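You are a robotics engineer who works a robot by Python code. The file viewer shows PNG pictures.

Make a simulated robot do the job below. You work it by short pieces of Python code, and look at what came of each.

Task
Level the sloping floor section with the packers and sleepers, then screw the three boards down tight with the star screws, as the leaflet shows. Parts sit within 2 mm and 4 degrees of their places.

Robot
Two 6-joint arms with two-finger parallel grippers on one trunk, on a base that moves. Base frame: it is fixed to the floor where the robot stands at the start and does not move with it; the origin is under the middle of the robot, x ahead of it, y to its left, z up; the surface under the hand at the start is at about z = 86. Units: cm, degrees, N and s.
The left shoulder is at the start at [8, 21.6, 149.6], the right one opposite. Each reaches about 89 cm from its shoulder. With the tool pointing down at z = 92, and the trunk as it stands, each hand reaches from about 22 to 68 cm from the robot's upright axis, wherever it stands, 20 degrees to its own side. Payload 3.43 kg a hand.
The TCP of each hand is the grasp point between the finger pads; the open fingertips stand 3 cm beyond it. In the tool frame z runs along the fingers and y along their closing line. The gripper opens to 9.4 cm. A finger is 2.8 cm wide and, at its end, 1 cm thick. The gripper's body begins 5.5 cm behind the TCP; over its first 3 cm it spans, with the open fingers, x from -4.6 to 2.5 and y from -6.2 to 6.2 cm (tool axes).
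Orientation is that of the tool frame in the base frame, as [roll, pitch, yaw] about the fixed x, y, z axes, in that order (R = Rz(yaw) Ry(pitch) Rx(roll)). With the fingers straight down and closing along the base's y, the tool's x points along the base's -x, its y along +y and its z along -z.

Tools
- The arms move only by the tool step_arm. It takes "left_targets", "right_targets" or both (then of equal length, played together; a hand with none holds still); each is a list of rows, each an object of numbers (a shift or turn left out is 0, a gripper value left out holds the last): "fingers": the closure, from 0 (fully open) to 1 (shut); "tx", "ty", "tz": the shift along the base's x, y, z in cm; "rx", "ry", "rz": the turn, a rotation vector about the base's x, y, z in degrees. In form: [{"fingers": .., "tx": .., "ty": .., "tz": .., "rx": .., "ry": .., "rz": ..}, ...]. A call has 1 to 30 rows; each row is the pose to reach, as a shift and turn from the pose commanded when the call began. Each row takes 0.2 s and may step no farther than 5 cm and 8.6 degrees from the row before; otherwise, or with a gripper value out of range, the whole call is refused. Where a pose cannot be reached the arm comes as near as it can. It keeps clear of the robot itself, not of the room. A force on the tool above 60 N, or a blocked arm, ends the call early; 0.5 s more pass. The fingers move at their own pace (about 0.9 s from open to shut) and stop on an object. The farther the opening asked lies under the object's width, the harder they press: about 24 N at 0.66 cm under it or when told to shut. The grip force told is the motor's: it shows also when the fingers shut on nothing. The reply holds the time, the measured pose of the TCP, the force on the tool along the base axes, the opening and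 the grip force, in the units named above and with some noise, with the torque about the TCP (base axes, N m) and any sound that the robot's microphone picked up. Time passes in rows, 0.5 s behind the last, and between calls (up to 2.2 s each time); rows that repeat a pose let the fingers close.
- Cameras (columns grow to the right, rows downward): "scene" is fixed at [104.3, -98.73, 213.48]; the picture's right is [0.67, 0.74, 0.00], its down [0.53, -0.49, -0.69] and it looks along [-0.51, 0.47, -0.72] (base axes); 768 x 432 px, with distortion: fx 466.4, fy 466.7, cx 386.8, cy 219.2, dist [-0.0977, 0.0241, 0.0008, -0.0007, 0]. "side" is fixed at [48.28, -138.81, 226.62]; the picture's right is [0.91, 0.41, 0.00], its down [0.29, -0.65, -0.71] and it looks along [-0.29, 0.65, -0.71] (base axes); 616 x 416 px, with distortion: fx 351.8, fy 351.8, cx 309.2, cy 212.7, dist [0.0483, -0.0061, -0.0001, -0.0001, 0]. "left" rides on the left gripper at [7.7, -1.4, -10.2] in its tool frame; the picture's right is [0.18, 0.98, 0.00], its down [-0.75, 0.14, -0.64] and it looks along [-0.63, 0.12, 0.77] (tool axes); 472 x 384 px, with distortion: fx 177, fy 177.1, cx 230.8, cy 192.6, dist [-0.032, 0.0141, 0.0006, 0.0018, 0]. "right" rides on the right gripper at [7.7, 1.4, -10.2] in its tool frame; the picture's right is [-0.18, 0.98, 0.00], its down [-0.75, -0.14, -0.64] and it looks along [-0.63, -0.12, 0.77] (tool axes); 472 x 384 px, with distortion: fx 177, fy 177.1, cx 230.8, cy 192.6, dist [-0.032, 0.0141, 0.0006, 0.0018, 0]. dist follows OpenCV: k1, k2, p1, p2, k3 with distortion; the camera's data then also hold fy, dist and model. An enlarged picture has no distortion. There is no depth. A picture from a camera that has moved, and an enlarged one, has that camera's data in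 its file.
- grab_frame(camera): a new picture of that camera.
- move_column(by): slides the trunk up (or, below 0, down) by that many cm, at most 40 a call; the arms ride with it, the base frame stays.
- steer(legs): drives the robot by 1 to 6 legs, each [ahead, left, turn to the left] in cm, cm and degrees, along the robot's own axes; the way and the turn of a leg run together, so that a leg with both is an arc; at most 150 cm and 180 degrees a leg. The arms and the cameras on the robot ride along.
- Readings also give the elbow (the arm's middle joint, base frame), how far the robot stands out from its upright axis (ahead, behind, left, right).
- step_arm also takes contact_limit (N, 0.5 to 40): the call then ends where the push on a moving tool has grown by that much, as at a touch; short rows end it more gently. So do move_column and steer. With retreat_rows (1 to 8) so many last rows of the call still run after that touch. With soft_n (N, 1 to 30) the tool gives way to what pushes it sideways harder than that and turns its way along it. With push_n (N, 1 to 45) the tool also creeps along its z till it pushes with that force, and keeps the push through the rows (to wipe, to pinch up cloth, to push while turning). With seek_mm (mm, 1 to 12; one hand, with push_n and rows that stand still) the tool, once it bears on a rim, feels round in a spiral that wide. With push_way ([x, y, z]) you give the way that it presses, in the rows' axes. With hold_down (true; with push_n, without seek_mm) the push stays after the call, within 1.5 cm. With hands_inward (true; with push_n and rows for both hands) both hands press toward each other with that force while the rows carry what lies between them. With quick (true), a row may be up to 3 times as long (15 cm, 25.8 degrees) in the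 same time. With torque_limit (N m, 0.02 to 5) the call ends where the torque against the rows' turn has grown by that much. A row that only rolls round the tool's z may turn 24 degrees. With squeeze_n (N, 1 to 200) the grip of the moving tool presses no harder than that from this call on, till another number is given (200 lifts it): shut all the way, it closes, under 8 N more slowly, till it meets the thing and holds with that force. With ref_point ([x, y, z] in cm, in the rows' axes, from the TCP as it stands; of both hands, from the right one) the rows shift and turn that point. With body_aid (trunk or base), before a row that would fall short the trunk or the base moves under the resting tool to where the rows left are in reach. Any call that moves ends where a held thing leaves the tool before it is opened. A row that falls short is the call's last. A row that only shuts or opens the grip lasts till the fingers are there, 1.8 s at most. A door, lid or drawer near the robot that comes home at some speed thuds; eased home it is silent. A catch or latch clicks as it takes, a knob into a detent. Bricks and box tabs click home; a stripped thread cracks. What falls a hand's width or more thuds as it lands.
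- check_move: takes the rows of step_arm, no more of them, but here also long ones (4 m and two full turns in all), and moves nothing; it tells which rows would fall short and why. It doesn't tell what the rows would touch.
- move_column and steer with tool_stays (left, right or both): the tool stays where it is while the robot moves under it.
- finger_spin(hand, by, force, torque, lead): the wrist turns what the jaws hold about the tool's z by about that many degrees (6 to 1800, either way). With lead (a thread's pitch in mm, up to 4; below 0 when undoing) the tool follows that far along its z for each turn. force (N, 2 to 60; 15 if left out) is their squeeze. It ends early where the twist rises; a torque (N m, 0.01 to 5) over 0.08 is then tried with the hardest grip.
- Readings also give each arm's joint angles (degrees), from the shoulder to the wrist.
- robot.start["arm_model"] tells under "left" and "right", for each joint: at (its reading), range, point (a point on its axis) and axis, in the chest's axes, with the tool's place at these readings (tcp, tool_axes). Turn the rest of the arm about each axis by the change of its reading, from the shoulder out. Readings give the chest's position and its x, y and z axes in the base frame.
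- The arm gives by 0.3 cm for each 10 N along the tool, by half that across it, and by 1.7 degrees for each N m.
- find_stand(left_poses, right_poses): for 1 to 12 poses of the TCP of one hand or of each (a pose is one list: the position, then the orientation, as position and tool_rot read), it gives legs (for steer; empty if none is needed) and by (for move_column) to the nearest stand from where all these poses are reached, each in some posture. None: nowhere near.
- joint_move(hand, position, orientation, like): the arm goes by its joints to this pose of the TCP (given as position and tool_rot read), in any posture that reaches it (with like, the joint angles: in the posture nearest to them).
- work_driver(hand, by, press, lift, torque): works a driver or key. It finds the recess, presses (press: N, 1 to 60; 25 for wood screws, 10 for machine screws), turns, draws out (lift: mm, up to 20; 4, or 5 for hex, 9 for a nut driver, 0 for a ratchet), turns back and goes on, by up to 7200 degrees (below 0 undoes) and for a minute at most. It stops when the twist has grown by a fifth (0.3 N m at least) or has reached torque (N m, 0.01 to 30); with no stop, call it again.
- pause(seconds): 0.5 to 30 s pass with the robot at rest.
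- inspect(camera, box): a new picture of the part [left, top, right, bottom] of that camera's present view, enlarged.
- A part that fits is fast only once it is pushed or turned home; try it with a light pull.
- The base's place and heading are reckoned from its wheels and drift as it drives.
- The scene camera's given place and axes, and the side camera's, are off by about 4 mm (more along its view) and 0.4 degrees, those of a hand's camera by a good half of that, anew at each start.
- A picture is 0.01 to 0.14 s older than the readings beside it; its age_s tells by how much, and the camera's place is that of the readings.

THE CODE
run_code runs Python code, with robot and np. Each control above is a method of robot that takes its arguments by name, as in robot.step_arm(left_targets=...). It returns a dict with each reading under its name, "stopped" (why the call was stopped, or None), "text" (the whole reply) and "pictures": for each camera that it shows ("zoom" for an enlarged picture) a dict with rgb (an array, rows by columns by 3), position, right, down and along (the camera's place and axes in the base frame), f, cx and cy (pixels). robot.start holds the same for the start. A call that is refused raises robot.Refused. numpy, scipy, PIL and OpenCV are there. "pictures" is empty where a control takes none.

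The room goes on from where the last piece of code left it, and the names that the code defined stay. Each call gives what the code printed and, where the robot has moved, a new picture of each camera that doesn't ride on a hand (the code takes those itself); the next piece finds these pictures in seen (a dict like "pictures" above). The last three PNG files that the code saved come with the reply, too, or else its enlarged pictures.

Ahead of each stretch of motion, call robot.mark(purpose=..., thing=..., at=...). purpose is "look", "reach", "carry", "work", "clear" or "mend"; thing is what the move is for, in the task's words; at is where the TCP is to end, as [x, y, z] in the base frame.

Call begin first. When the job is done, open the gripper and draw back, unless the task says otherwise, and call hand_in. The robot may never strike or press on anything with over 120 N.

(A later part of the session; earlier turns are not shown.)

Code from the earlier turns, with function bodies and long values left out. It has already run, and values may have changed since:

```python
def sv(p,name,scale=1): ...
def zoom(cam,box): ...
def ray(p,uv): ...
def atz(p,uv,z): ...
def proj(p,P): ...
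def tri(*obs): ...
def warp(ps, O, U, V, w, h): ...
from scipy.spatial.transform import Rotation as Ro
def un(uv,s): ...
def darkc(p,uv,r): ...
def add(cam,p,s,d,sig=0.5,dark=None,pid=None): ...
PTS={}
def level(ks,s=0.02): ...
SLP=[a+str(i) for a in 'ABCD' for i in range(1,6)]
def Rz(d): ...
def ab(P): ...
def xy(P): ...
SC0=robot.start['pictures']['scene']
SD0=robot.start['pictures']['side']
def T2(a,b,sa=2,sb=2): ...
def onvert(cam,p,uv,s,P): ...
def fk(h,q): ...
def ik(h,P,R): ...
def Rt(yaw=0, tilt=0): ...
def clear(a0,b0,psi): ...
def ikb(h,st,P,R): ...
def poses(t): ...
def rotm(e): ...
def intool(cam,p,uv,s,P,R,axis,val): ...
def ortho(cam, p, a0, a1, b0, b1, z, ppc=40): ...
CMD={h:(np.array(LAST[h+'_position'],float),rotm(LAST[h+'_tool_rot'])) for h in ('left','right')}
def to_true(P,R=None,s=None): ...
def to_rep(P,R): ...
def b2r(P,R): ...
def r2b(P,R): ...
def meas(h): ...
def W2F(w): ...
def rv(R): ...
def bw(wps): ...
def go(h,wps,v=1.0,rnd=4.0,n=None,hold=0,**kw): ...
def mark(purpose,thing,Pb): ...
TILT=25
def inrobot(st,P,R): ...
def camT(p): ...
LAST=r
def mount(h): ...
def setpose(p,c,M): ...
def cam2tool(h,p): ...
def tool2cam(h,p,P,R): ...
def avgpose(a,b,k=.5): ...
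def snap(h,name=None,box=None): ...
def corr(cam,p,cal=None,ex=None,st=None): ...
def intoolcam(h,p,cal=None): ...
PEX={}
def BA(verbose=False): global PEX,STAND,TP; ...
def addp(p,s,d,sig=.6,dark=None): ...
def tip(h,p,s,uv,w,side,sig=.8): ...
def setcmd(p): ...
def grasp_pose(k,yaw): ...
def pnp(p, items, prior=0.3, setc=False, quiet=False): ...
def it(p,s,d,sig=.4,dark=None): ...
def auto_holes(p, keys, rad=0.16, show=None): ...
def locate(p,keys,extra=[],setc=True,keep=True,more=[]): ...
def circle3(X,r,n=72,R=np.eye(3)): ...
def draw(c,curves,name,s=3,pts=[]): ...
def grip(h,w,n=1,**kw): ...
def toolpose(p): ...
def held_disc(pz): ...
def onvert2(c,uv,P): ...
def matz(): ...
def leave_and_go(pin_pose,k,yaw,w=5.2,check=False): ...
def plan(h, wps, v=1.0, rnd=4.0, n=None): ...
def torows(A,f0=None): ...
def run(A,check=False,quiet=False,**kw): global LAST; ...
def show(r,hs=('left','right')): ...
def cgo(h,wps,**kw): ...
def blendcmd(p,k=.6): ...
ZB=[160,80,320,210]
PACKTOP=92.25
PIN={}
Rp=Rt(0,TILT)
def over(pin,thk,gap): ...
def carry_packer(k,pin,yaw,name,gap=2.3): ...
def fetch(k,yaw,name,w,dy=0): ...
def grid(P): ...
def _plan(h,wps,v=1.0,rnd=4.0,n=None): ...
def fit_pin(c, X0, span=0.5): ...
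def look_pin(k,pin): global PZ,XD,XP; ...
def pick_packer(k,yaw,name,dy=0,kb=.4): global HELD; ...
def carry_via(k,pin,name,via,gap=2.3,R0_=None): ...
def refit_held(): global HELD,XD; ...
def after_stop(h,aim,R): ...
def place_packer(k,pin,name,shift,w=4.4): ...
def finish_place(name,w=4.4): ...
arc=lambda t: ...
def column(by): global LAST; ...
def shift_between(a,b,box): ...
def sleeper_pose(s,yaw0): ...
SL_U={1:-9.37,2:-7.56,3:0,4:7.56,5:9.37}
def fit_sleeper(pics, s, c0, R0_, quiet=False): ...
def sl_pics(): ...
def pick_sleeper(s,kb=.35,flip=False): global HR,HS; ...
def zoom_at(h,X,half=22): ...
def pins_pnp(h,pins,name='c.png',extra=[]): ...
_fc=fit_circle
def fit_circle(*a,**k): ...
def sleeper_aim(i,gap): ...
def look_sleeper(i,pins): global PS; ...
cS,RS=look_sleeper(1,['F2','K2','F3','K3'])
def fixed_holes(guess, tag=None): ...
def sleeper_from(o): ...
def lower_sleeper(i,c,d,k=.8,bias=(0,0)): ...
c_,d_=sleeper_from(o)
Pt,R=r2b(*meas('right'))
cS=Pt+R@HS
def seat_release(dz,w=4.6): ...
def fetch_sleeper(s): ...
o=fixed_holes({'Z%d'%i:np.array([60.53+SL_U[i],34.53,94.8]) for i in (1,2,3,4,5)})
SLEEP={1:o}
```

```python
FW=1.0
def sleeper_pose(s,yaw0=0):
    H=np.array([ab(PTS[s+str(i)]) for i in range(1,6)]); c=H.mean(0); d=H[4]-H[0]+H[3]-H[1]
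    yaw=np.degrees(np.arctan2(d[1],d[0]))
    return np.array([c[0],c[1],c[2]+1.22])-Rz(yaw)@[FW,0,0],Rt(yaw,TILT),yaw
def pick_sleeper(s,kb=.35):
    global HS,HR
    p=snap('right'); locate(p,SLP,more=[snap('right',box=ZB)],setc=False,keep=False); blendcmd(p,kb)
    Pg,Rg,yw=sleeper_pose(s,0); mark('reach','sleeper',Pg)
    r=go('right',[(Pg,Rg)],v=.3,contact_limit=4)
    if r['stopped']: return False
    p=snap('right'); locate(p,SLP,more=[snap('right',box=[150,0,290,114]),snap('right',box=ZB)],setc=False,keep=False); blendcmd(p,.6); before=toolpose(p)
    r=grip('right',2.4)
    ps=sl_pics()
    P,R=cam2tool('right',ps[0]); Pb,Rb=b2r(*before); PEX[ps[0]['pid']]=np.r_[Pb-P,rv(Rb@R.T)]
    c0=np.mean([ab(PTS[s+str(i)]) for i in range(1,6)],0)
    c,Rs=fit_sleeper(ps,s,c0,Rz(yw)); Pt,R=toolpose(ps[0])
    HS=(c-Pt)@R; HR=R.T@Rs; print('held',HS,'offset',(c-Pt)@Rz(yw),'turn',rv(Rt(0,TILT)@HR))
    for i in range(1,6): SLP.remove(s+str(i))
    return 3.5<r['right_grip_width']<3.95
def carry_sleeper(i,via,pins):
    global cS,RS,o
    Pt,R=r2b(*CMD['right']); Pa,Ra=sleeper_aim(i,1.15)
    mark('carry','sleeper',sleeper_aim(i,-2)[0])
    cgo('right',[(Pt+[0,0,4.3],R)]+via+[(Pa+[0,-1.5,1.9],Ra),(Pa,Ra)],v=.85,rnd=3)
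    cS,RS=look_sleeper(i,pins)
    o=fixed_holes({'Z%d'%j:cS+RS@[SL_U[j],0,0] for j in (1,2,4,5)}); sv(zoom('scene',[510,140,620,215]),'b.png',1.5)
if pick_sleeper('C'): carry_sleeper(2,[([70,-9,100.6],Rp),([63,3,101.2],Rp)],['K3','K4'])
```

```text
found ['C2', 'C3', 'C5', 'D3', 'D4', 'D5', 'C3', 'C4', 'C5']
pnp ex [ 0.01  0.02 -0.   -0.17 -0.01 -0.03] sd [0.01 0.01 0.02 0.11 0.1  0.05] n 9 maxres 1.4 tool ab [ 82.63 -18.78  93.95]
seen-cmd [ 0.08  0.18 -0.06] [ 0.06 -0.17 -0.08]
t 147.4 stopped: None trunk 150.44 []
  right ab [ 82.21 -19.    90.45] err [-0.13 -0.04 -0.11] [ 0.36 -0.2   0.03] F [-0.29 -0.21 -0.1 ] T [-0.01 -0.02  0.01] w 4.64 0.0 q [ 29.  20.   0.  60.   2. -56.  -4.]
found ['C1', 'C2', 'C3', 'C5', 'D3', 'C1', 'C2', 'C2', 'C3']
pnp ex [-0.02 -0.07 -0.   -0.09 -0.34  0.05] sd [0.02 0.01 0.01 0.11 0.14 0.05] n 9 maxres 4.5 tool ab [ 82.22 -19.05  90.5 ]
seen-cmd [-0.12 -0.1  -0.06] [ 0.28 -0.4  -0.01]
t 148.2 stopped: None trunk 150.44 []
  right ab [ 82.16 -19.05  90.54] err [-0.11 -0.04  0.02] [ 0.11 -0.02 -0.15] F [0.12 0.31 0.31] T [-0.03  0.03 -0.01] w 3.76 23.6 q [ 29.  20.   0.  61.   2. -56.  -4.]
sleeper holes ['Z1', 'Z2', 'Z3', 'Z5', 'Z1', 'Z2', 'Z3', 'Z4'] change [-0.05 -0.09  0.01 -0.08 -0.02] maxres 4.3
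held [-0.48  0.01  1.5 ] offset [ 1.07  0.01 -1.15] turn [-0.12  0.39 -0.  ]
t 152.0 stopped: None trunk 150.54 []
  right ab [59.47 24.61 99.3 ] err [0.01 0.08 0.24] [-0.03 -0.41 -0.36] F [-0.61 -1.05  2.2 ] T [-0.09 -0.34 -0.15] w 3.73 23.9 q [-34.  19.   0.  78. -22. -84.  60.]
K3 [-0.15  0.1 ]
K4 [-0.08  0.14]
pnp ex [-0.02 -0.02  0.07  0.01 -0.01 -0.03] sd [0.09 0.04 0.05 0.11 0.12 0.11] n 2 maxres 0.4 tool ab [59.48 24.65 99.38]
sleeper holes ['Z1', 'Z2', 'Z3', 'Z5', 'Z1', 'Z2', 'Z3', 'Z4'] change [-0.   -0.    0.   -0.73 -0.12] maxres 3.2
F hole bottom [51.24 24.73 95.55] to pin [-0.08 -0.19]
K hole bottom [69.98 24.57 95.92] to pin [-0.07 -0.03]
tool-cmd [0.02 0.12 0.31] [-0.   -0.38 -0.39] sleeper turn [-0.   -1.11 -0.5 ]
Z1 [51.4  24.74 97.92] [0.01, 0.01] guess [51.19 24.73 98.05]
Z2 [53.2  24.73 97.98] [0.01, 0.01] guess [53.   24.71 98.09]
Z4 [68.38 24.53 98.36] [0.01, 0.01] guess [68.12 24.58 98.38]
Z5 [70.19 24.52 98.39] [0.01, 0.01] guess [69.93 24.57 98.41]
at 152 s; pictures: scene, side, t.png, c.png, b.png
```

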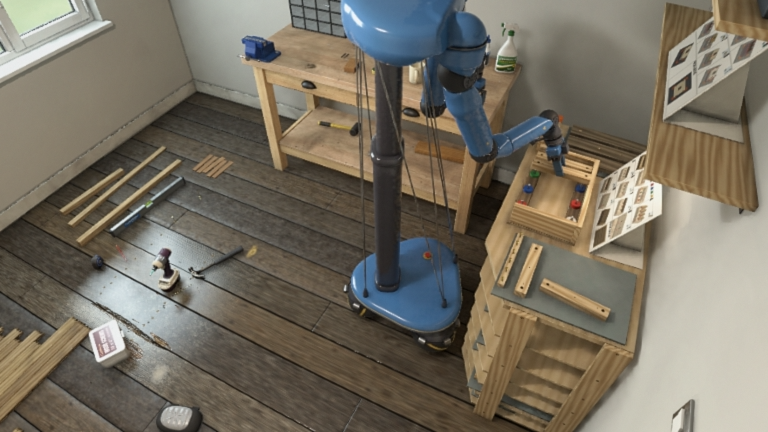

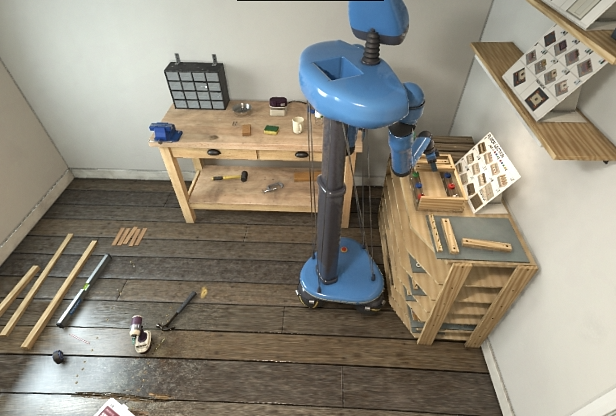

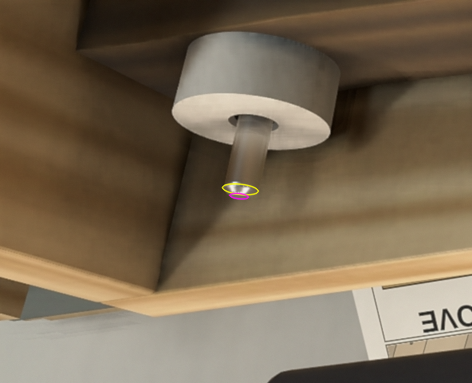

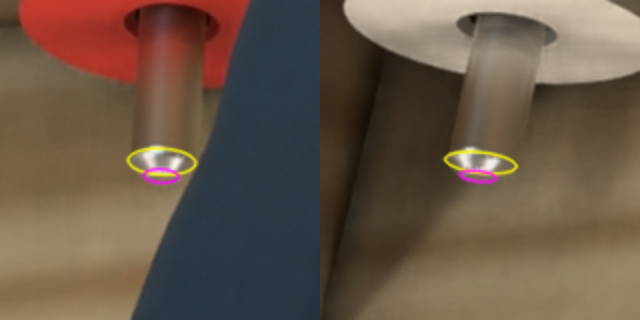

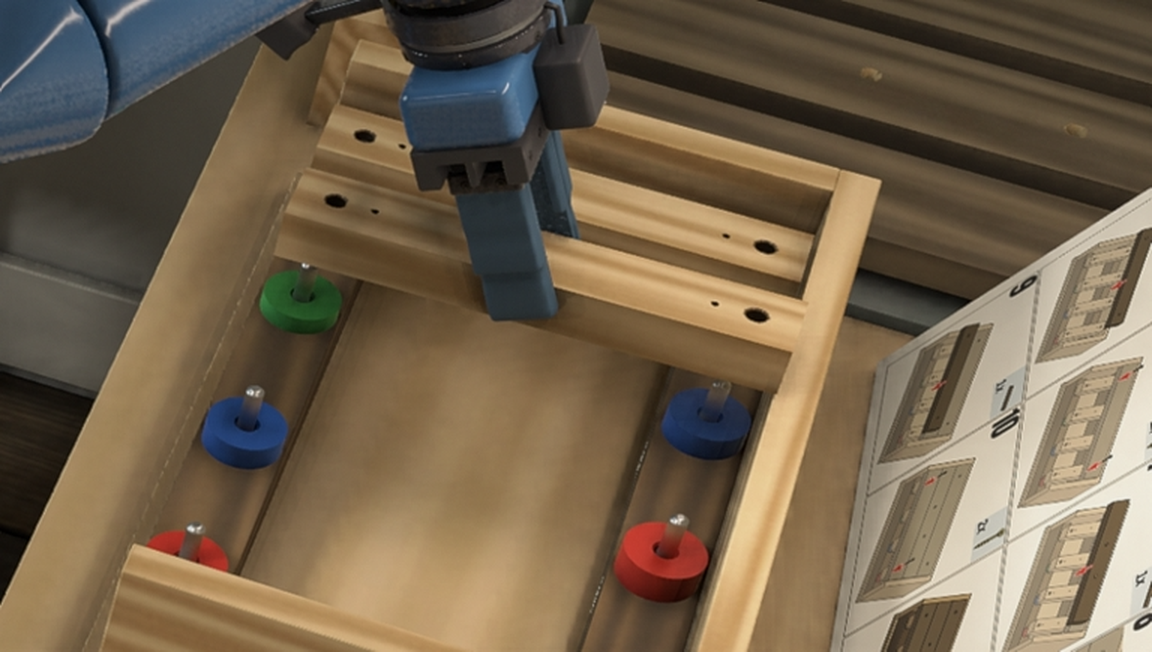

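```python
def lower_sleeper(i,c,d,k=.8,bias=(0,0),kr=1.0,dz=0):
    Pc,Rc=r2b(*CMD['right']); w=np.cross(d,[1,0,0])*kr; dR=Ro.from_rotvec(w).as_matrix()
    tgt=(PIN['F%d'%i]+PIN['K%d'%i])/2+[.02,0]; sh=(tgt-c[:2])*k+bias; print('turn',np.degrees(w),'shift',sh)
    cc=Pc+Rc@HS; P=cc+dR@(Pc-cc)+[sh[0],sh[1],0]; R=dR@Rc
    P1=P+[0,0,dz]; P2=P.copy(); P2[2]=94.76-(R@HS)[2]
    mark('carry','sleeper',P2)
    a=plan('right',bw([(P1,R)]),v=.3,n=2); keep=CMD['right']; CMD['right']=(a[-1,:3],keep[1])
    b=plan('right',bw([(P2,Rc)]),v=.3); CMD['right']=keep; b[:,3:6]=a[-1,3:6]
    r=run({'right':np.vstack([a,b])},contact_limit=12)
    if r['stopped']: after_stop('right',P2,R)
    Pt,R=r2b(*meas('right')); cS=Pt+R@HS
    o=fixed_holes({'Z%d'%j:np.array([60.53+SL_U[j],tgt[1],cS[2]]) for j in (1,2,4,5)}); sv(zoom('scene',[510,140,620,215]),'b.png',1.5)
    return o
c_,d_=sleeper_from(o); print(c_,d_)
o=lower_sleeper(2,c_,d_,k=1.0,bias=(-.02,.03),kr=.55)
```

```text
[60.79 24.63 98.16] [ 1.   -0.01  0.02]
turn [-0.    0.79  0.38] shift [-0.26 -0.06]
t 154.1 stopped: None trunk 150.49 []
  right ab [59.23 24.49 95.97] err [0.   0.02 0.04] [-0.12  0.3  -0.18] F [1.12 0.43 2.7 ] T [-0.01  0.22  0.04] w 3.74 24.1 q [-34.  19.   0.  72. -21. -79.  61.]
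Z1 [51.08 24.52 94.75] [0.01, 0.01] guess [51.16 24.54 94.8 ]
Z2 [52.89 24.53 94.8 ] [0.0, 0.0] guess [52.97 24.54 94.8 ]
Z4 [68.07 24.52 94.92] [0.0, 0.0] guess [68.09 24.54 94.8 ]
Z5 [69.87 24.53 94.9 ] [0.01, 0.01] guess [69.9  24.54 94.8 ]
at 154 s; pictures: scene, side, b.png
```

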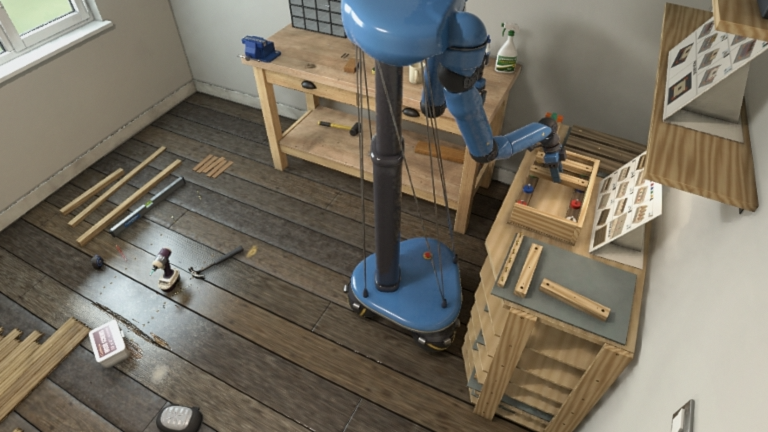

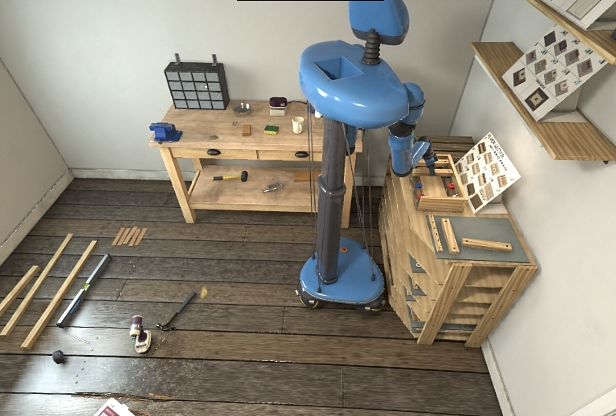

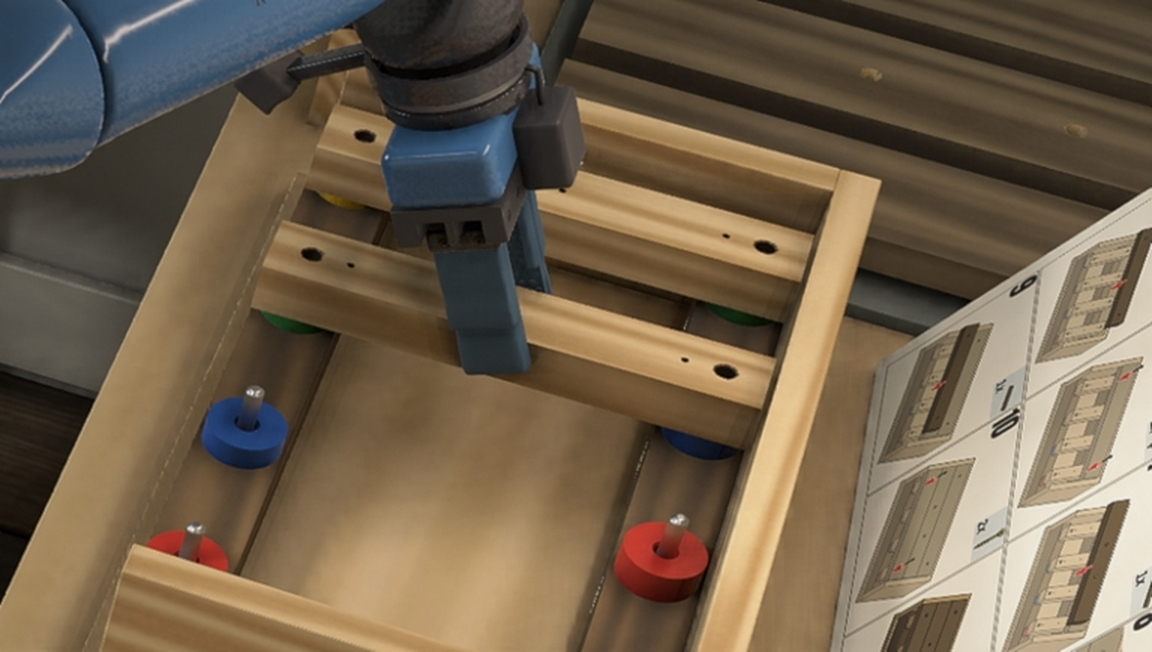

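```python
seat_release(0)
fetch_sleeper('D')
SLEEP[2]=fixed_holes({'Z%d'%i:np.array([60.53+SL_U[i],24.54,94.78]) for i in (1,2,3,4,5)})
def carry_sleeper(i,via,pins):
    global cS,RS,o
    Pt,R=r2b(*CMD['right']); Pa,Ra=sleeper_aim(i,1.0); Pa=Pa-[.35,0,0]
    mark('carry','sleeper',sleeper_aim(i,-2)[0])
    cgo('right',[(Pt+[0,0,4.3],R)]+via+[(Pa+[-.1,-1.5 if i<4 else 0,2.1],Ra),(Pa,Ra)],v=.85,rnd=3 if i<4 else 2)
    cS,RS=look_sleeper(i,pins) if pins else (None,None)
    if cS is None: Pt,R=r2b(*meas('right')); cS,RS=Pt+R@HS,R@HR
    o=fixed_holes({'Z%d'%j:cS+RS@[SL_U[j],0,0] for j in (1,2,4,5)}); sv(zoom('scene',[510,140,620,215]),'b.png',1.5)
if pick_sleeper('D'): carry_sleeper(3,[([70,-14,99.5],Rt(-4,TILT)),([63.5,-4.5,101.2],Rp)],['K4'])
```

```text
t 155.0 stopped: None trunk 150.48 []
  right ab [59.24 24.56 95.77] err [ 0.02  0.09 -0.16] [-0.21  0.4  -0.22] F [ 0.93 -0.15  1.38] T [0.03 0.02 0.01] w 4.63 0.0 q [-34.  19.   0.  72. -21. -79.  61.]
t 158.7 stopped: None trunk 150.48 []
  right ab [ 77.19 -26.49  93.79] err [-0.18  0.02 -0.17] [-0.17  0.12  0.08] F [-0.63  0.02 -0.2 ] T [-0.01  0.04 -0.01] w 4.63 0.0 q [ 38.  12.   0.  79.   2. -66.  -6.]
Z1 one view [51.1  24.49 94.78] guess [51.16 24.54 94.78]
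Z2 [52.9  24.55 94.77] [0.01, 0.01] guess [52.97 24.54 94.78]
Z3 [60.5  24.6  94.75] [0.01, 0.01] guess [60.53 24.54 94.78]
Z4 [68.07 24.57 94.77] [0.0, 0.0] guess [68.09 24.54 94.78]
Z5 [69.88 24.59 94.73] [0.01, 0.01] guess [69.9  24.54 94.78]
found ['D2', 'D3', 'D5', 'D3', 'D4', 'D5']
pnp ex [-0.05  0.05 -0.02  0.02 -0.04 -0.04] sd [0.02 0.01 0.03 0.15 0.11 0.06] n 6 maxres 1.3 tool ab [ 77.23 -26.33  93.83]
seen-cmd [-0.14  0.17 -0.12] [-0.23  0.03  0.07]
t 160.5 stopped: None trunk 150.48 []
  right ab [ 77.38 -26.37  90.51] err [ 0.02  0.14 -0.05] [-0.17  0.12 -0.02] F [-0.87 -0.31 -0.4 ] T [ 0.01 -0.04 -0.01] w 4.63 0.0 q [ 38.  13.   0.  71.   2. -59.  -6.]
found ['D1', 'D2', 'D3', 'D5', 'D1', 'D2', 'D3']
pnp ex [ 0.03  0.02  0.03  0.06 -0.37  0.17] sd [0.01 0.01 0.01 0.15 0.16 0.06] n 7 maxres 2.1 tool ab [ 77.4  -26.37  90.59]
seen-cmd [0.03 0.14 0.03] [-0.13 -0.27  0.2 ]
t 161.2 stopped: None trunk 150.48 []
  right ab [ 77.28 -26.44  90.63] err [-0.11 -0.01  0.06] [ 0.06  0.23 -0.09] F [-0.27 -0.21 -0.04] T [-0.02  0.01 -0.02] w 3.77 24.1 q [ 38.  13.   0.  71.   2. -60.  -6.]
sleeper holes ['Z1', 'Z2', 'Z3', 'Z5', 'Z1', 'Z2', 'Z3', 'Z4'] change [-0.01  0.15  0.05 -0.21 -0.02] maxres 4.6
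held [-0.35  0.    1.49] offset [ 0.96  0.   -1.2 ] turn [ 0.22  0.02 -0.22]
t 164.8 stopped: None trunk 150.48 []
  right ab [59.33 14.56 98.94] err [ 0.09  0.02 -0.02] [ 0.4   0.22 -0.13] F [-0.35 -0.94 -1.6 ] T [-0.   -0.04  0.  ] w 3.71 23.5 q [-27.   5.   0.  96. -19. -86.  51.]
K4 [0.21 0.1 ]
pnp ex [-0.03 -0.16 -0.05 -0.01  0.01 -0.04] sd [0.11 0.04 0.06 0.12 0.12 0.12] n 1 maxres 0.3 tool ab [59.27 14.46 98.93]
sleeper holes ['Z1', 'Z2', 'Z3', 'Z5', 'Z1', 'Z2', 'Z3', 'Z4'] change [ 0.02 -0.   -0.01 -0.    0.01] maxres 2.9
F hole bottom [50.85 14.52 95.25] to pin [0.31 0.03]
K hole bottom [69.59 14.44 95.17] to pin [0.32 0.11]
tool-cmd [ 0.03 -0.09 -0.04] [ 0.4   0.23 -0.26] sleeper turn [ 0.4   0.23 -0.25]
Z1 [50.99 14.58 97.73] [0.0, 0.0] guess [50.86 14.5  97.75]
Z2 one view [52.8  14.57 97.74] guess [52.67 14.5  97.74]
Z4 [68.01 14.55 97.66] [0.0, 0.0] guess [67.79 14.43 97.68]
Z5 [69.8  14.53 97.65] [0.01, 0.01] guess [69.6  14.42 97.67]
at 165 s; pictures: scene, side, t.png, c.png, b.png
```

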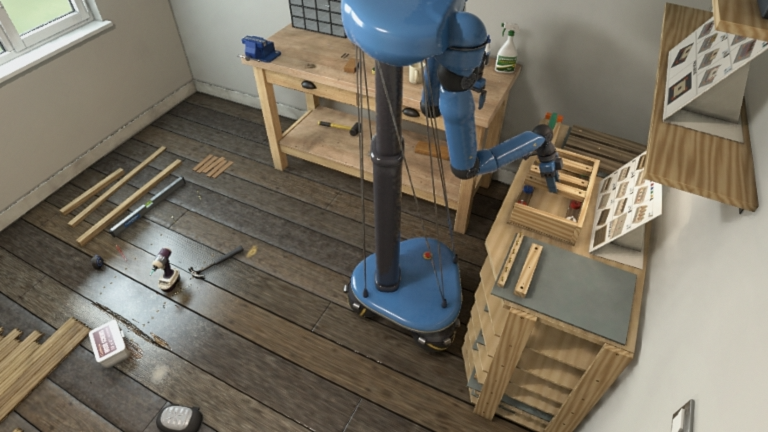

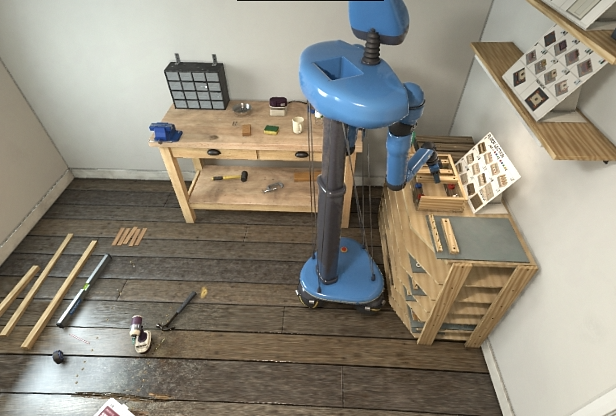

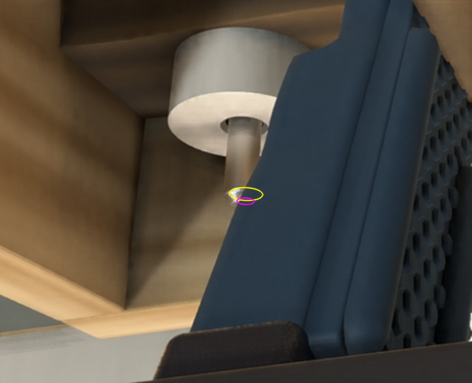

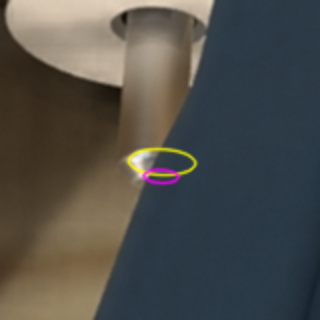

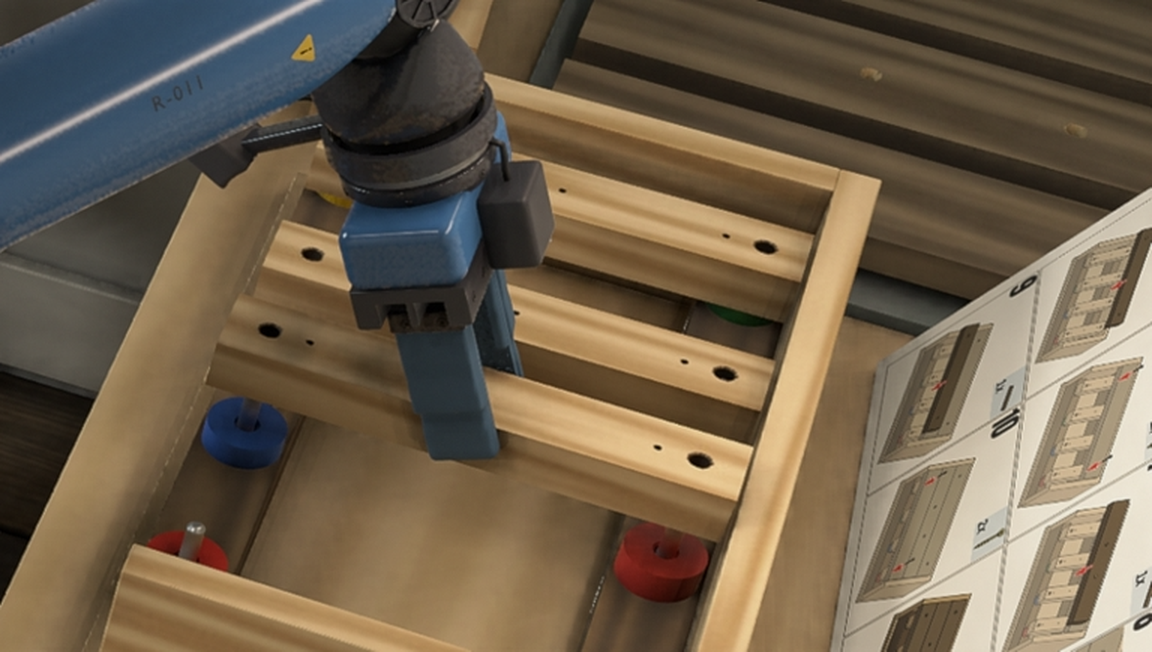

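```python
c_,d_=sleeper_from(o); print(c_,d_)
o=lower_sleeper(3,c_,d_,k=.8,kr=.7)
c_,d_=sleeper_from(o)
if not LAST['stopped'] and c_[2]<95.0:
    seat_release(0)
    Pt,R=r2b(*CMD['right']); Pg,Rg,yw=sleeper_pose('A'); print(Pg,yw); mark('reach','sleeper',Pg)
    cgo('right',[([Pt[0],Pt[1],100.2],R),([60.8,-5,100.3],Rt(-40,TILT)),(Pg+[0,1,6],Rt(-82,TILT)),(Pg+[0,0,3.4],Rg)],v=.95,rnd=3); sv(snap('right'),'a.png',2)
    SLEEP[3]=fixed_holes({'Z%d'%i:np.array([60.53+SL_U[i],14.55,94.78]) for i in (1,2,3,4,5)})
```

```text
[60.4  14.56 97.7 ] [ 1. -0. -0.]
turn [ 0.   -0.19  0.09] shift [ 0.13 -0.  ]
t 166.8 stopped: None trunk 150.49 []
  right ab [59.4  14.64 96.06] err [0.04 0.1  0.1 ] [ 0.31  0.31 -0.16] F [ 1.4  -1.38  0.4 ] T [-0.05 -0.13 -0.01] w 3.71 23.6 q [-26.   5.   0.  91. -20. -81.  52.]
Z1 [51.1  14.52 94.83] [0.01, 0.01] guess [51.16 14.55 94.85]
Z2 [52.91 14.59 94.79] [0.01, 0.01] guess [52.97 14.55 94.85]
Z4 [68.09 14.5  94.8 ] [0.01, 0.01] guess [68.09 14.55 94.85]
Z5 [69.88 14.47 94.81] [0.01, 0.01] guess [69.9  14.55 94.85]
t 167.7 stopped: None trunk 150.48 []
  right ab [59.26 14.56 96.03] err [-0.1   0.02  0.07] [ 0.31  0.31 -0.16] F [0.96 0.18 0.73] T [-0.03  0.03 -0.02] w 4.63 0.1 q [-26.   5.   0.  91. -20. -81.  53.]
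[ 61.62 -20.2   90.56] -89.9817554797783
t 171.2 stopped: None trunk 150.48 []
  right ab [ 61.53 -20.34  93.86] err [-0.09 -0.14 -0.1 ] [ 0.2  -0.09 -0.57] F [ 0.3  -0.33  0.5 ] T [ 0.01  0.02 -0.01] w 4.63 0.0 q [ 18.  -1.   0.  94. -25. -96.  95.]
Z1 [51.11 14.59 94.75] [0.02, 0.02] guess [51.16 14.55 94.78]
Z2 [52.92 14.59 94.76] [0.0, 0.0] guess [52.97 14.55 94.78]
Z3 one view [60.51 14.54 94.78] guess [60.53 14.55 94.78]
Z4 [68.09 14.51 94.78] [0.0, 0.0] guess [68.09 14.55 94.78]
Z5 one view [69.88 14.52 94.78] guess [69.9  14.55 94.78]
at 171 s; pictures: scene, side, b.png, a.png
```

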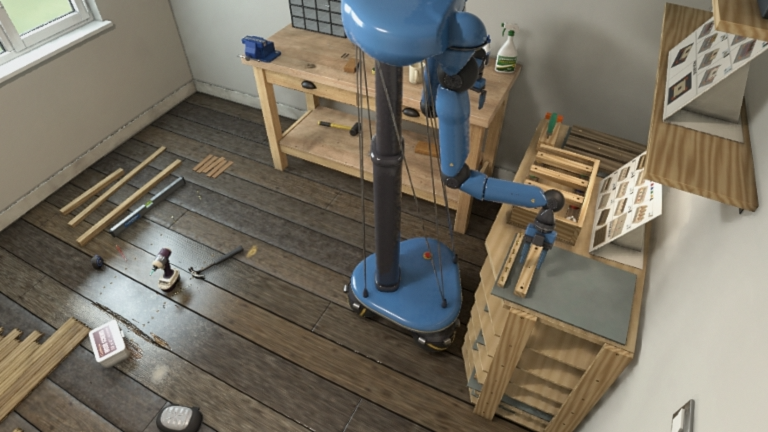

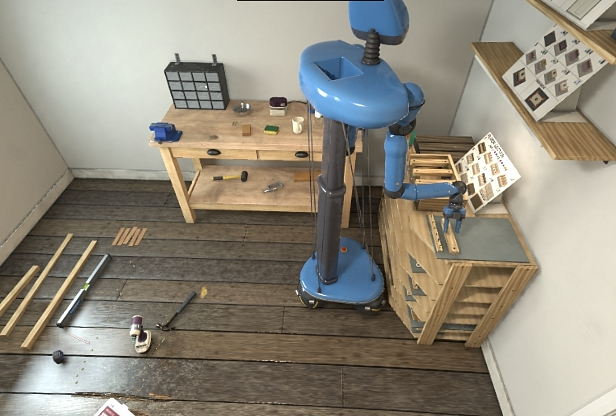

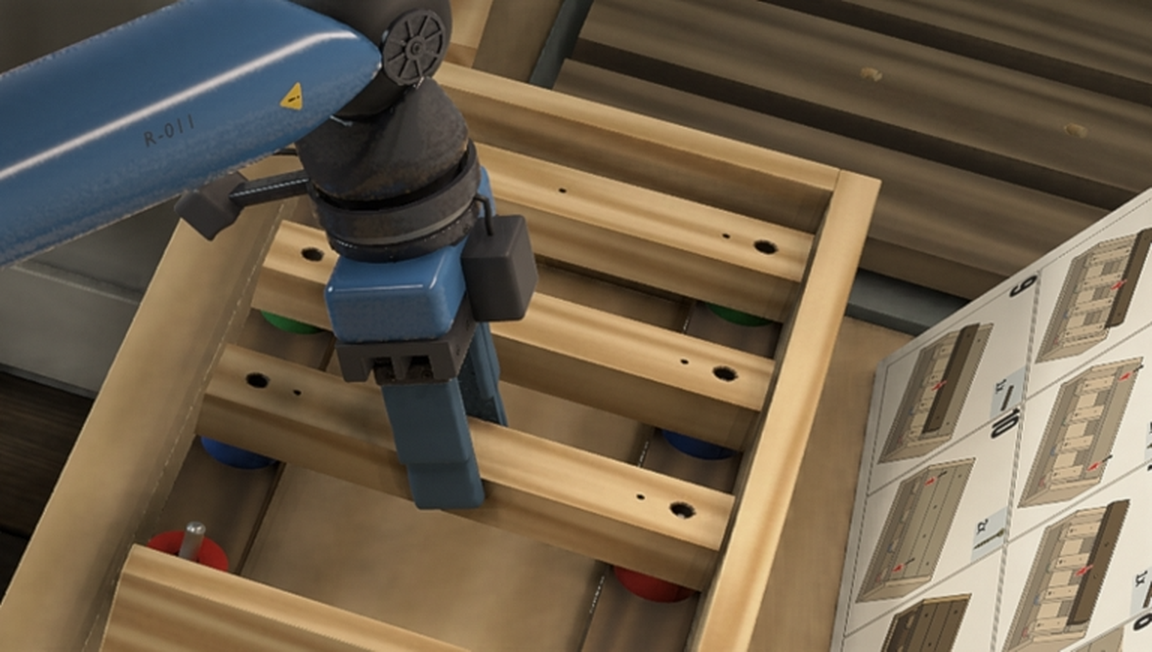

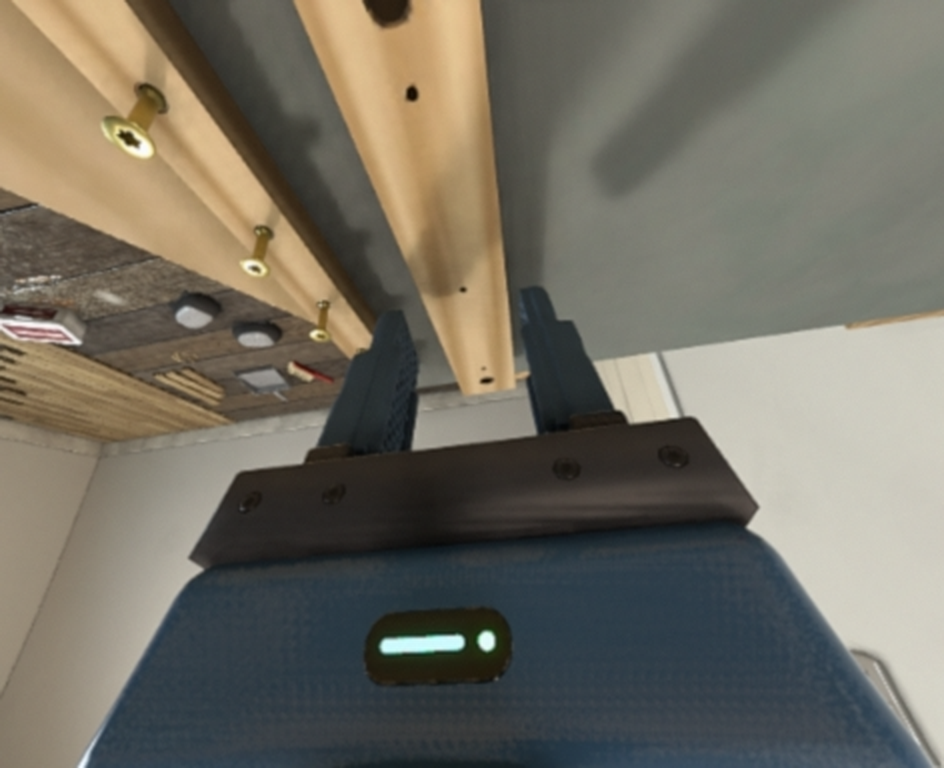

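```python
SZ1=snap('right','SZ1',[30,25,130,105]); SZ2=snap('right','SZ2',[100,100,195,180]); sv(SZ1,'s1.png',2); sv(SZ2,'s2.png',2)
if pick_sleeper('A'):
    Pt,R=r2b(*CMD['right'])
    carry_sleeper(4,[(Pt+[-.3,1,8],Rt(-75,TILT)),([60.5,-14,101.3],Rt(-40,TILT)),([59.4,-2,101.4],Rt(-3,TILT))],[])
sv(SZ1,'s1.png',2); sv(SZ2,'s2.png',2)
```

```text
found ['A2', 'A3', 'A5', 'A3', 'A4', 'A5']
pnp ex [-0.01  0.07  0.   -0.01 -0.    0.18] sd [0.01 0.02 0.03 0.12 0.14 0.06] n 6 maxres 1.9 tool ab [ 61.55 -20.3   93.88]
seen-cmd [-0.07 -0.1  -0.08] [ 0.22 -0.02 -0.3 ]
t 173.1 stopped: None trunk 150.48 []
  right ab [ 61.63 -20.37  90.53] err [ 0.   -0.17 -0.03] [ 0.2  -0.18 -0.43] F [0.2  0.25 0.2 ] T [ 0.01 -0.01  0.01] w 4.63 0.0 q [ 18.  -0.   0.  88. -25. -91.  98.]
found ['A1', 'A2', 'A3', 'A5', 'A1', 'A2', 'A3']
pnp ex [-0.04  0.06 -0.02 -0.13 -0.04  0.17] sd [0.01 0.01 0.01 0.12 0.15 0.05] n 7 maxres 1.7 tool ab [ 61.7  -20.29  90.58]
seen-cmd [ 0.08 -0.09  0.02] [ 0.13 -0.13 -0.19]
t 173.9 stopped: None trunk 150.48 []
  right ab [ 61.64 -20.36  90.5 ] err [-0.03 -0.11 -0.07] [ 0.16 -0.08 -0.31] F [-0.18 -0.13  0.02] T [ 0.03 -0.02  0.03] w 3.75 24.2 q [ 18.  -0.   0.  88. -25. -91.  98.]
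sleeper holes ['Z1', 'Z2', 'Z3', 'Z5', 'Z1', 'Z2', 'Z3', 'Z4'] change [ 0.08  0.01  0.08 -0.21 -0.  ] maxres 2.6
held [-0.33  0.    1.43] offset [ 0.9   0.   -1.16] turn [-0.16 -0.28  0.19]
t 178.1 stopped: None trunk 150.48 []
  right ab [59.35  4.44 99.03] err [ 0.07 -0.12  0.11] [ 0.02  0.12 -0.22] F [-0.19  0.92 -1.2 ] T [ 0.04  0.01 -0.02] w 3.74 23.6 q [-15.  -6.   0. 109. -16. -84.  40.]
Z1 [50.98  4.52 98.01] [0.0, 0.0] guess [50.88  4.47 97.88]
Z2 [52.78  4.53 98.  ] [0.01, 0.01] guess [52.69  4.47 97.88]
Z4 [67.96  4.46 97.93] [0.0, 0.0] guess [67.81  4.41 97.85]
Z5 [69.75  4.44 97.93] [0.01, 0.01] guess [69.62  4.4  97.85]
at 178 s; pictures: scene, side, b.png, s1.png, s2.png
```

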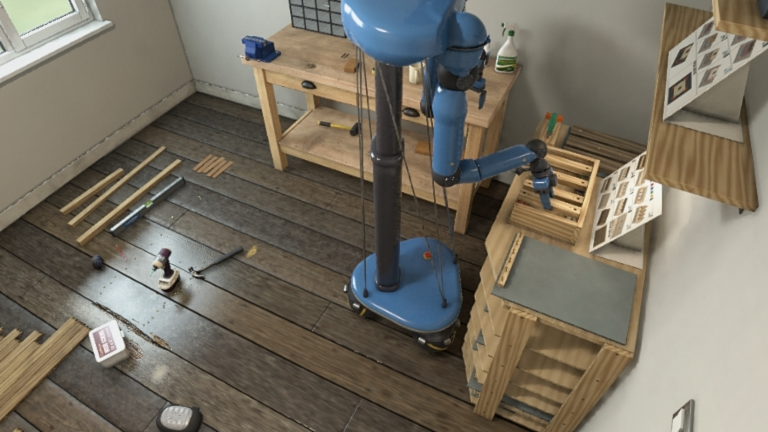

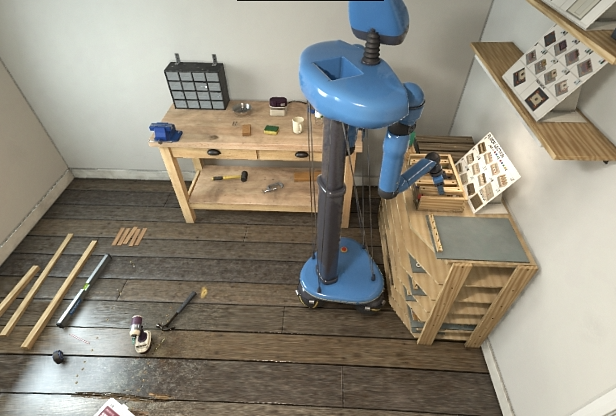

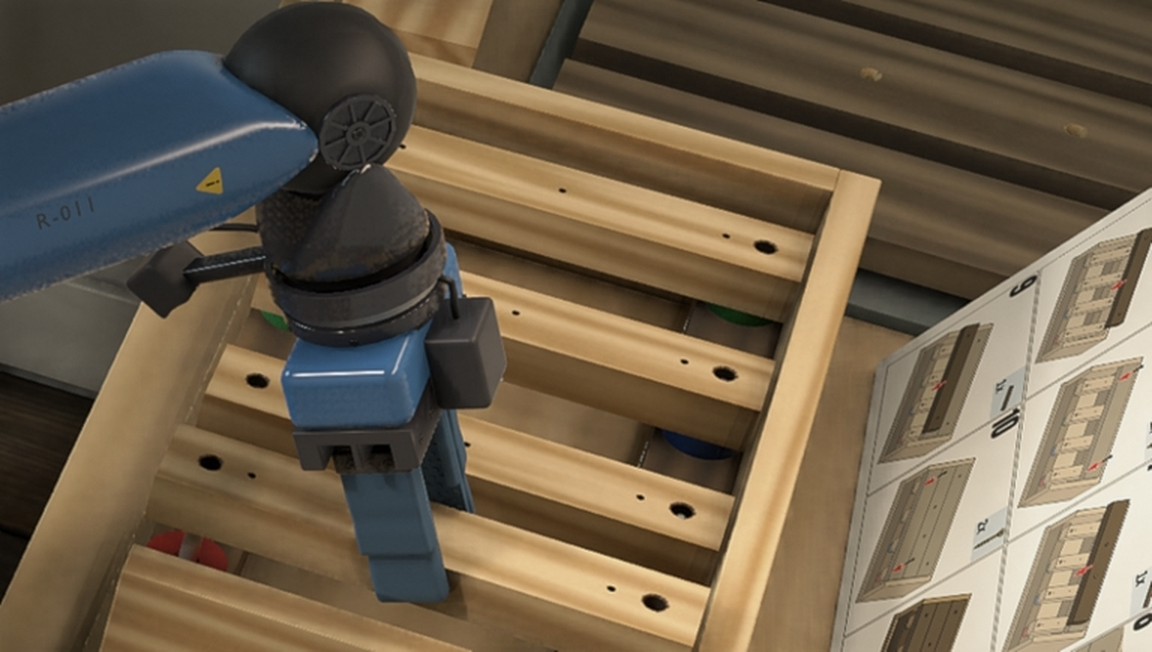

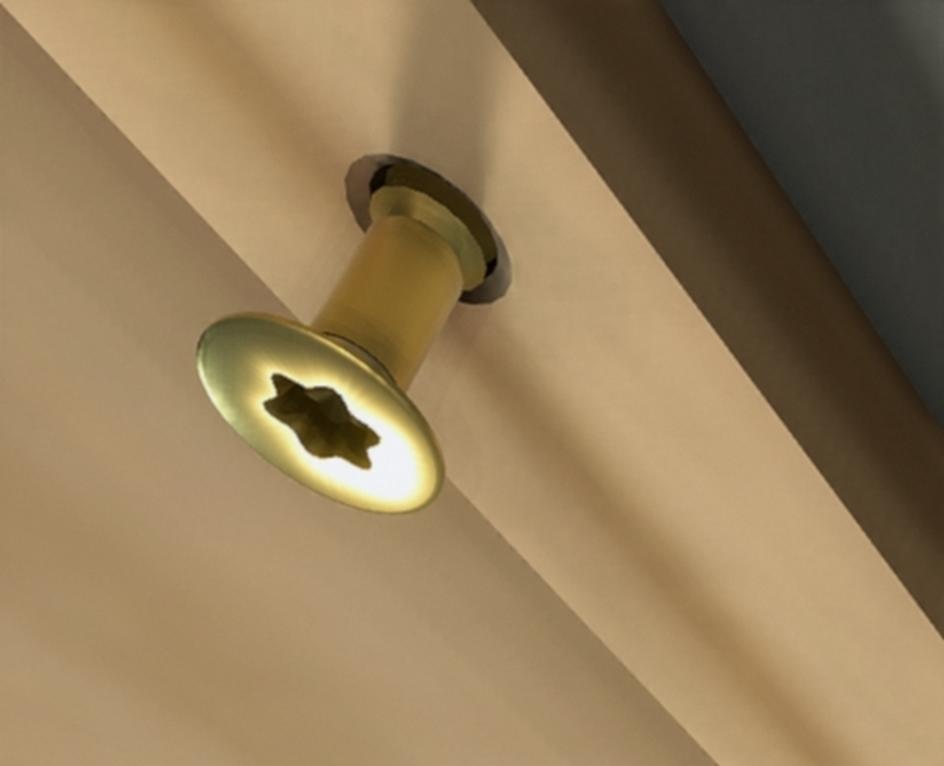

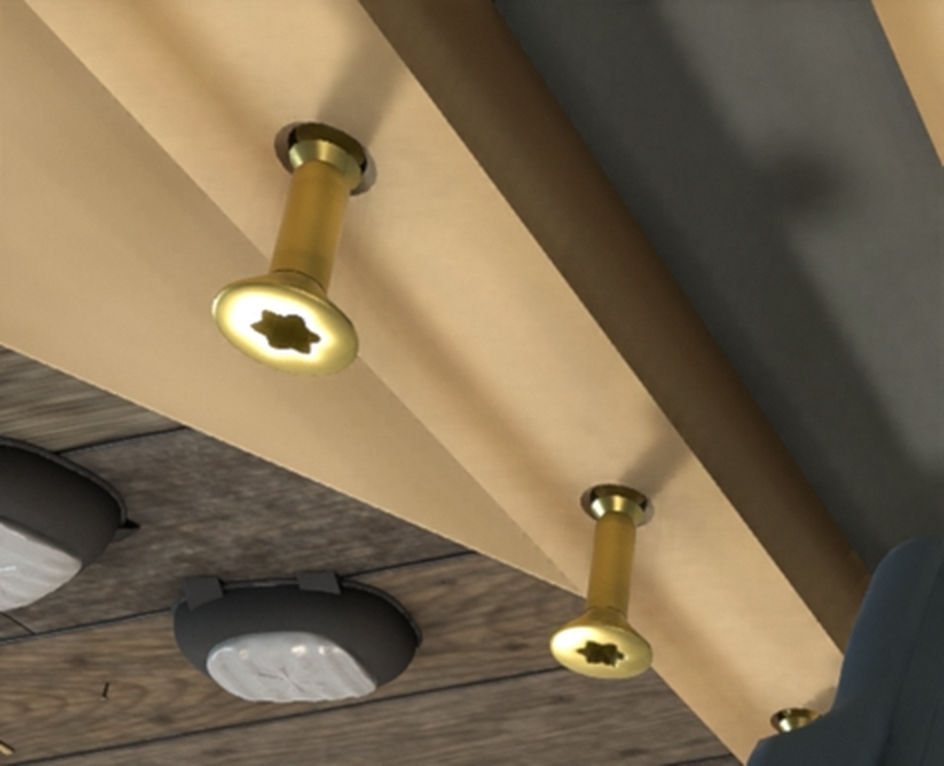

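```python
c_,d_=sleeper_from(o); print(c_,d_)
o=lower_sleeper(4,c_,d_,k=.85,kr=.7)
c_,d_=sleeper_from(o)
if not LAST['stopped'] and c_[2]<95.0: seat_release(0)
SLEEP[4]=fixed_holes({'Z%d'%i:np.array([60.53+SL_U[i],4.56,94.78]) for i in (1,2,4,5)})
# screw size
c=corr('right',SZ1); X=fit_circle(c,PTS['s3'],.46,search=.15); print(ab(X),ab(PTS['s3']))
for r_ in (.42,.45,.48,.5): print(r_,ab(_fc(c,X,r_,search=.08,fitz=True)))
print('strip top',ab(onvert2(c,un((428,229),2),X)), 'shank',np.linalg.norm(atz(c,un((345,275),2),89.3)-atz(c,un((432,335),2),89.3)))
print('recess',np.linalg.norm(atz(c,un((275,375),2),X[2])-atz(c,un((370,468),2),X[2])))
ST=zoom('side',[385,120,430,155]); sv(ST,'a.png',2); SU=zoom('scene',[530,105,590,150]); sv(SU,'c.png',2)
```

```text
[60.37  4.49 97.97] [ 1. -0. -0.]
turn [ 0.   -0.17  0.18] shift [0.15 0.06]
t 180.2 stopped: None trunk 150.48 []
  right ab [59.64  4.6  95.99] err [ 0.21 -0.03  0.07] [0.11 0.29 0.14] F [ 0.21 -0.29 -2.4 ] T [-0.02 -0.   -0.06] w 3.74 24.0 q [-15.  -6.   0. 104. -16. -79.  41.]
Z1 [51.21  4.55 94.94] [0.01, 0.01] guess [51.16  4.56 94.82]
Z2 [52.99  4.54 94.94] [0.01, 0.01] guess [52.97  4.56 94.82]
Z4 [68.18  4.59 94.86] [0.0, 0.0] guess [68.09  4.56 94.82]
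Z5 [69.98  4.6  94.82] [0.01, 0.01] guess [69.9   4.56 94.82]
t 180.9 stopped: None trunk 150.48 []
  right ab [59.65  4.61 95.96] err [ 0.23 -0.01  0.04] [0.11 0.29 0.14] F [-0.42 -0.21 -0.28] T [-0.01  0.01 -0.01] w 4.63 0.0 q [-15.  -6.   0. 104. -16. -79.  41.]
Z1 [51.22  4.57 94.8 ] [0.01, 0.01] guess [51.16  4.56 94.78]
Z2 [53.01  4.55 94.79] [0.0, 0.0] guess [52.97  4.56 94.78]
Z4 [68.2   4.59 94.76] [0.01, 0.01] guess [68.09  4.56 94.78]
Z5 [69.99  4.6  94.75] [0.02, 0.02] guess [69.9   4.56 94.78]
Traceback (most recent call last):
  File "code68", line 8, in <module>
    c=corr('right',SZ1); X=fit_circle(c,PTS['s3'],.46,search=.15); print(ab(X),ab(PTS['s3']))
                           ~~~~~~~~~~^^^^^^^^^^^^^^^^^^^^^^^^^^^^
  File "code59", line 20, in fit_circle
    def fit_circle(*a,**k): k.setdefault('quiet',True); return _fc(*a,**k)
                                                               ~~~^^^^^^^^
  File "code28", line 52, in fit_circle
    s=least_squares(res,np.zeros(3),loss='cauchy'); X=X+R@[s.x[0],s.x[1],s.x[2] if fitz else 0]
  File "code28", line 50, in res
    Xc=X+R@[x[0],x[1],x[2] if fitz else 0]; n=R[:,2]; Pp=o+rays*(((Xc-o)@n)/(rays@n))[:,None]
                                                                             ~~~~^~
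ValueError: matmul: Input operand 1 has a mismatch in its core dimension 0, with gufunc signature (n?,k),(k,m?)->(n?,m?) (size 3 is different from 0)
at 181 s; pictures: scene, side, b.png
```

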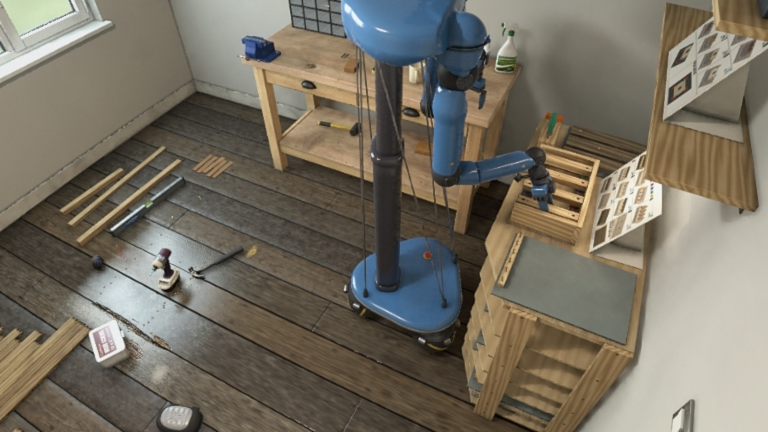

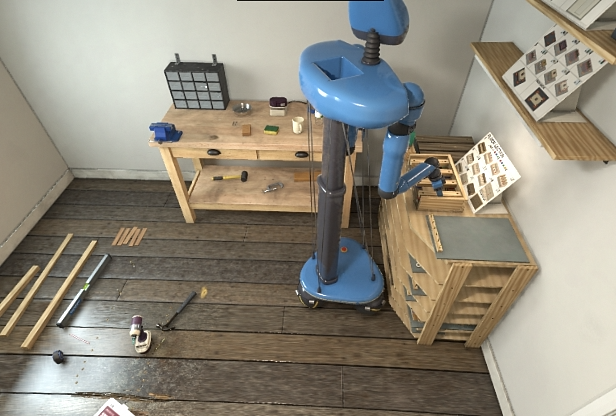

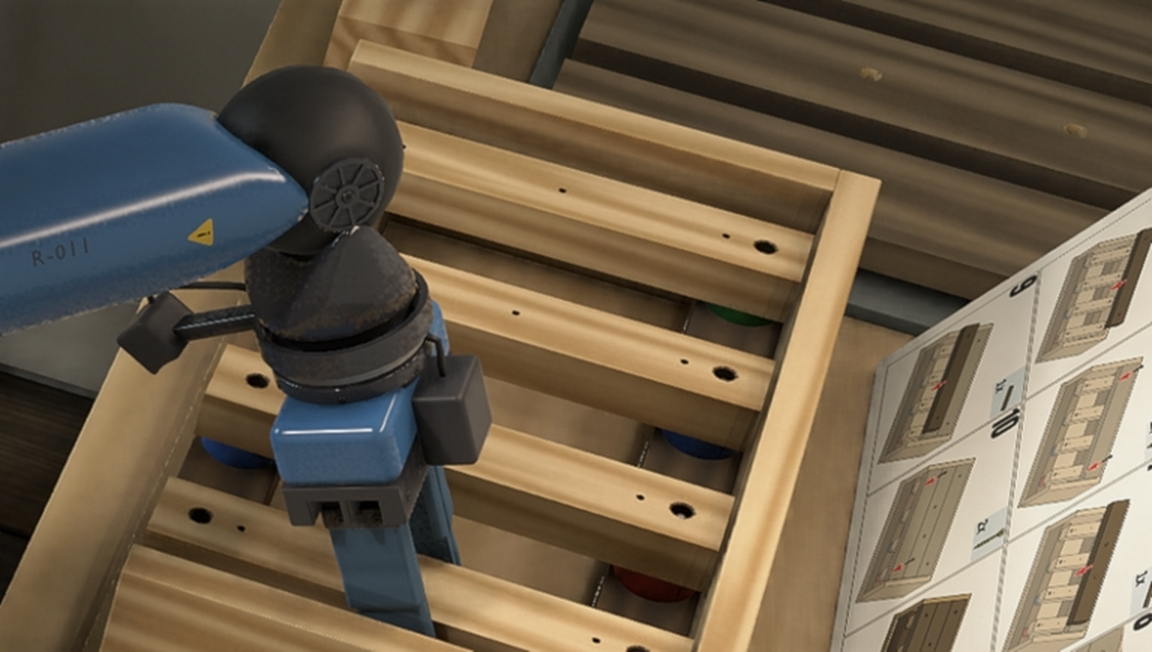

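```python
c=corr('right',SZ1); print(ab(atz(c,un((321,420),2),PTS['s4'][2])),[ab(PTS['s%d'%i]) for i in range(1,7)])
X=atz(c,un((321,420),2),PTS['s4'][2])
print('head',np.linalg.norm(atz(c,un((200,335),2),X[2])-atz(c,un((440,500),2),X[2])))
print('strip top',ab(onvert2(c,un((428,229),2),X)), 'shank',np.linalg.norm(atz(c,un((340,280),2),89.3)-atz(c,un((432,335),2),89.3)))
print('recess',np.linalg.norm(atz(c,un((265,405),2),X[2])-atz(c,un((378,437),2),X[2])),'thread',np.linalg.norm(atz(c,un((372,195),2),88.6)-atz(c,un((482,282),2),88.6)),'hole',np.linalg.norm(atz(c,un((348,168),2),88.4)-atz(c,un((508,292),2),88.4)))
ST=zoom('side',[385,120,430,155]); sv(ST,'a.png',2); SU=zoom('scene',[530,105,590,150]); sv(SU,'c.png',2)
```

```text
[ 54.89 -12.62  90.33] [array([54.86, -8.21, 90.32]), array([ 54.83, -12.6 ,  90.32]), array([ 54.84, -16.98,  90.32]), array([ 54.83, -21.39,  90.33]), array([ 54.83, -25.79,  90.33]), array([ 54.82, -30.17,  90.32])]
head 0.9531934311091357
strip top [ 54.88 -12.61  88.54] shank 0.37671567890231894
recess 0.45060926198007567 thread 0.4973799345446113 hole 0.7281887275218152
at 181 s; pictures: a.png, c.png
```

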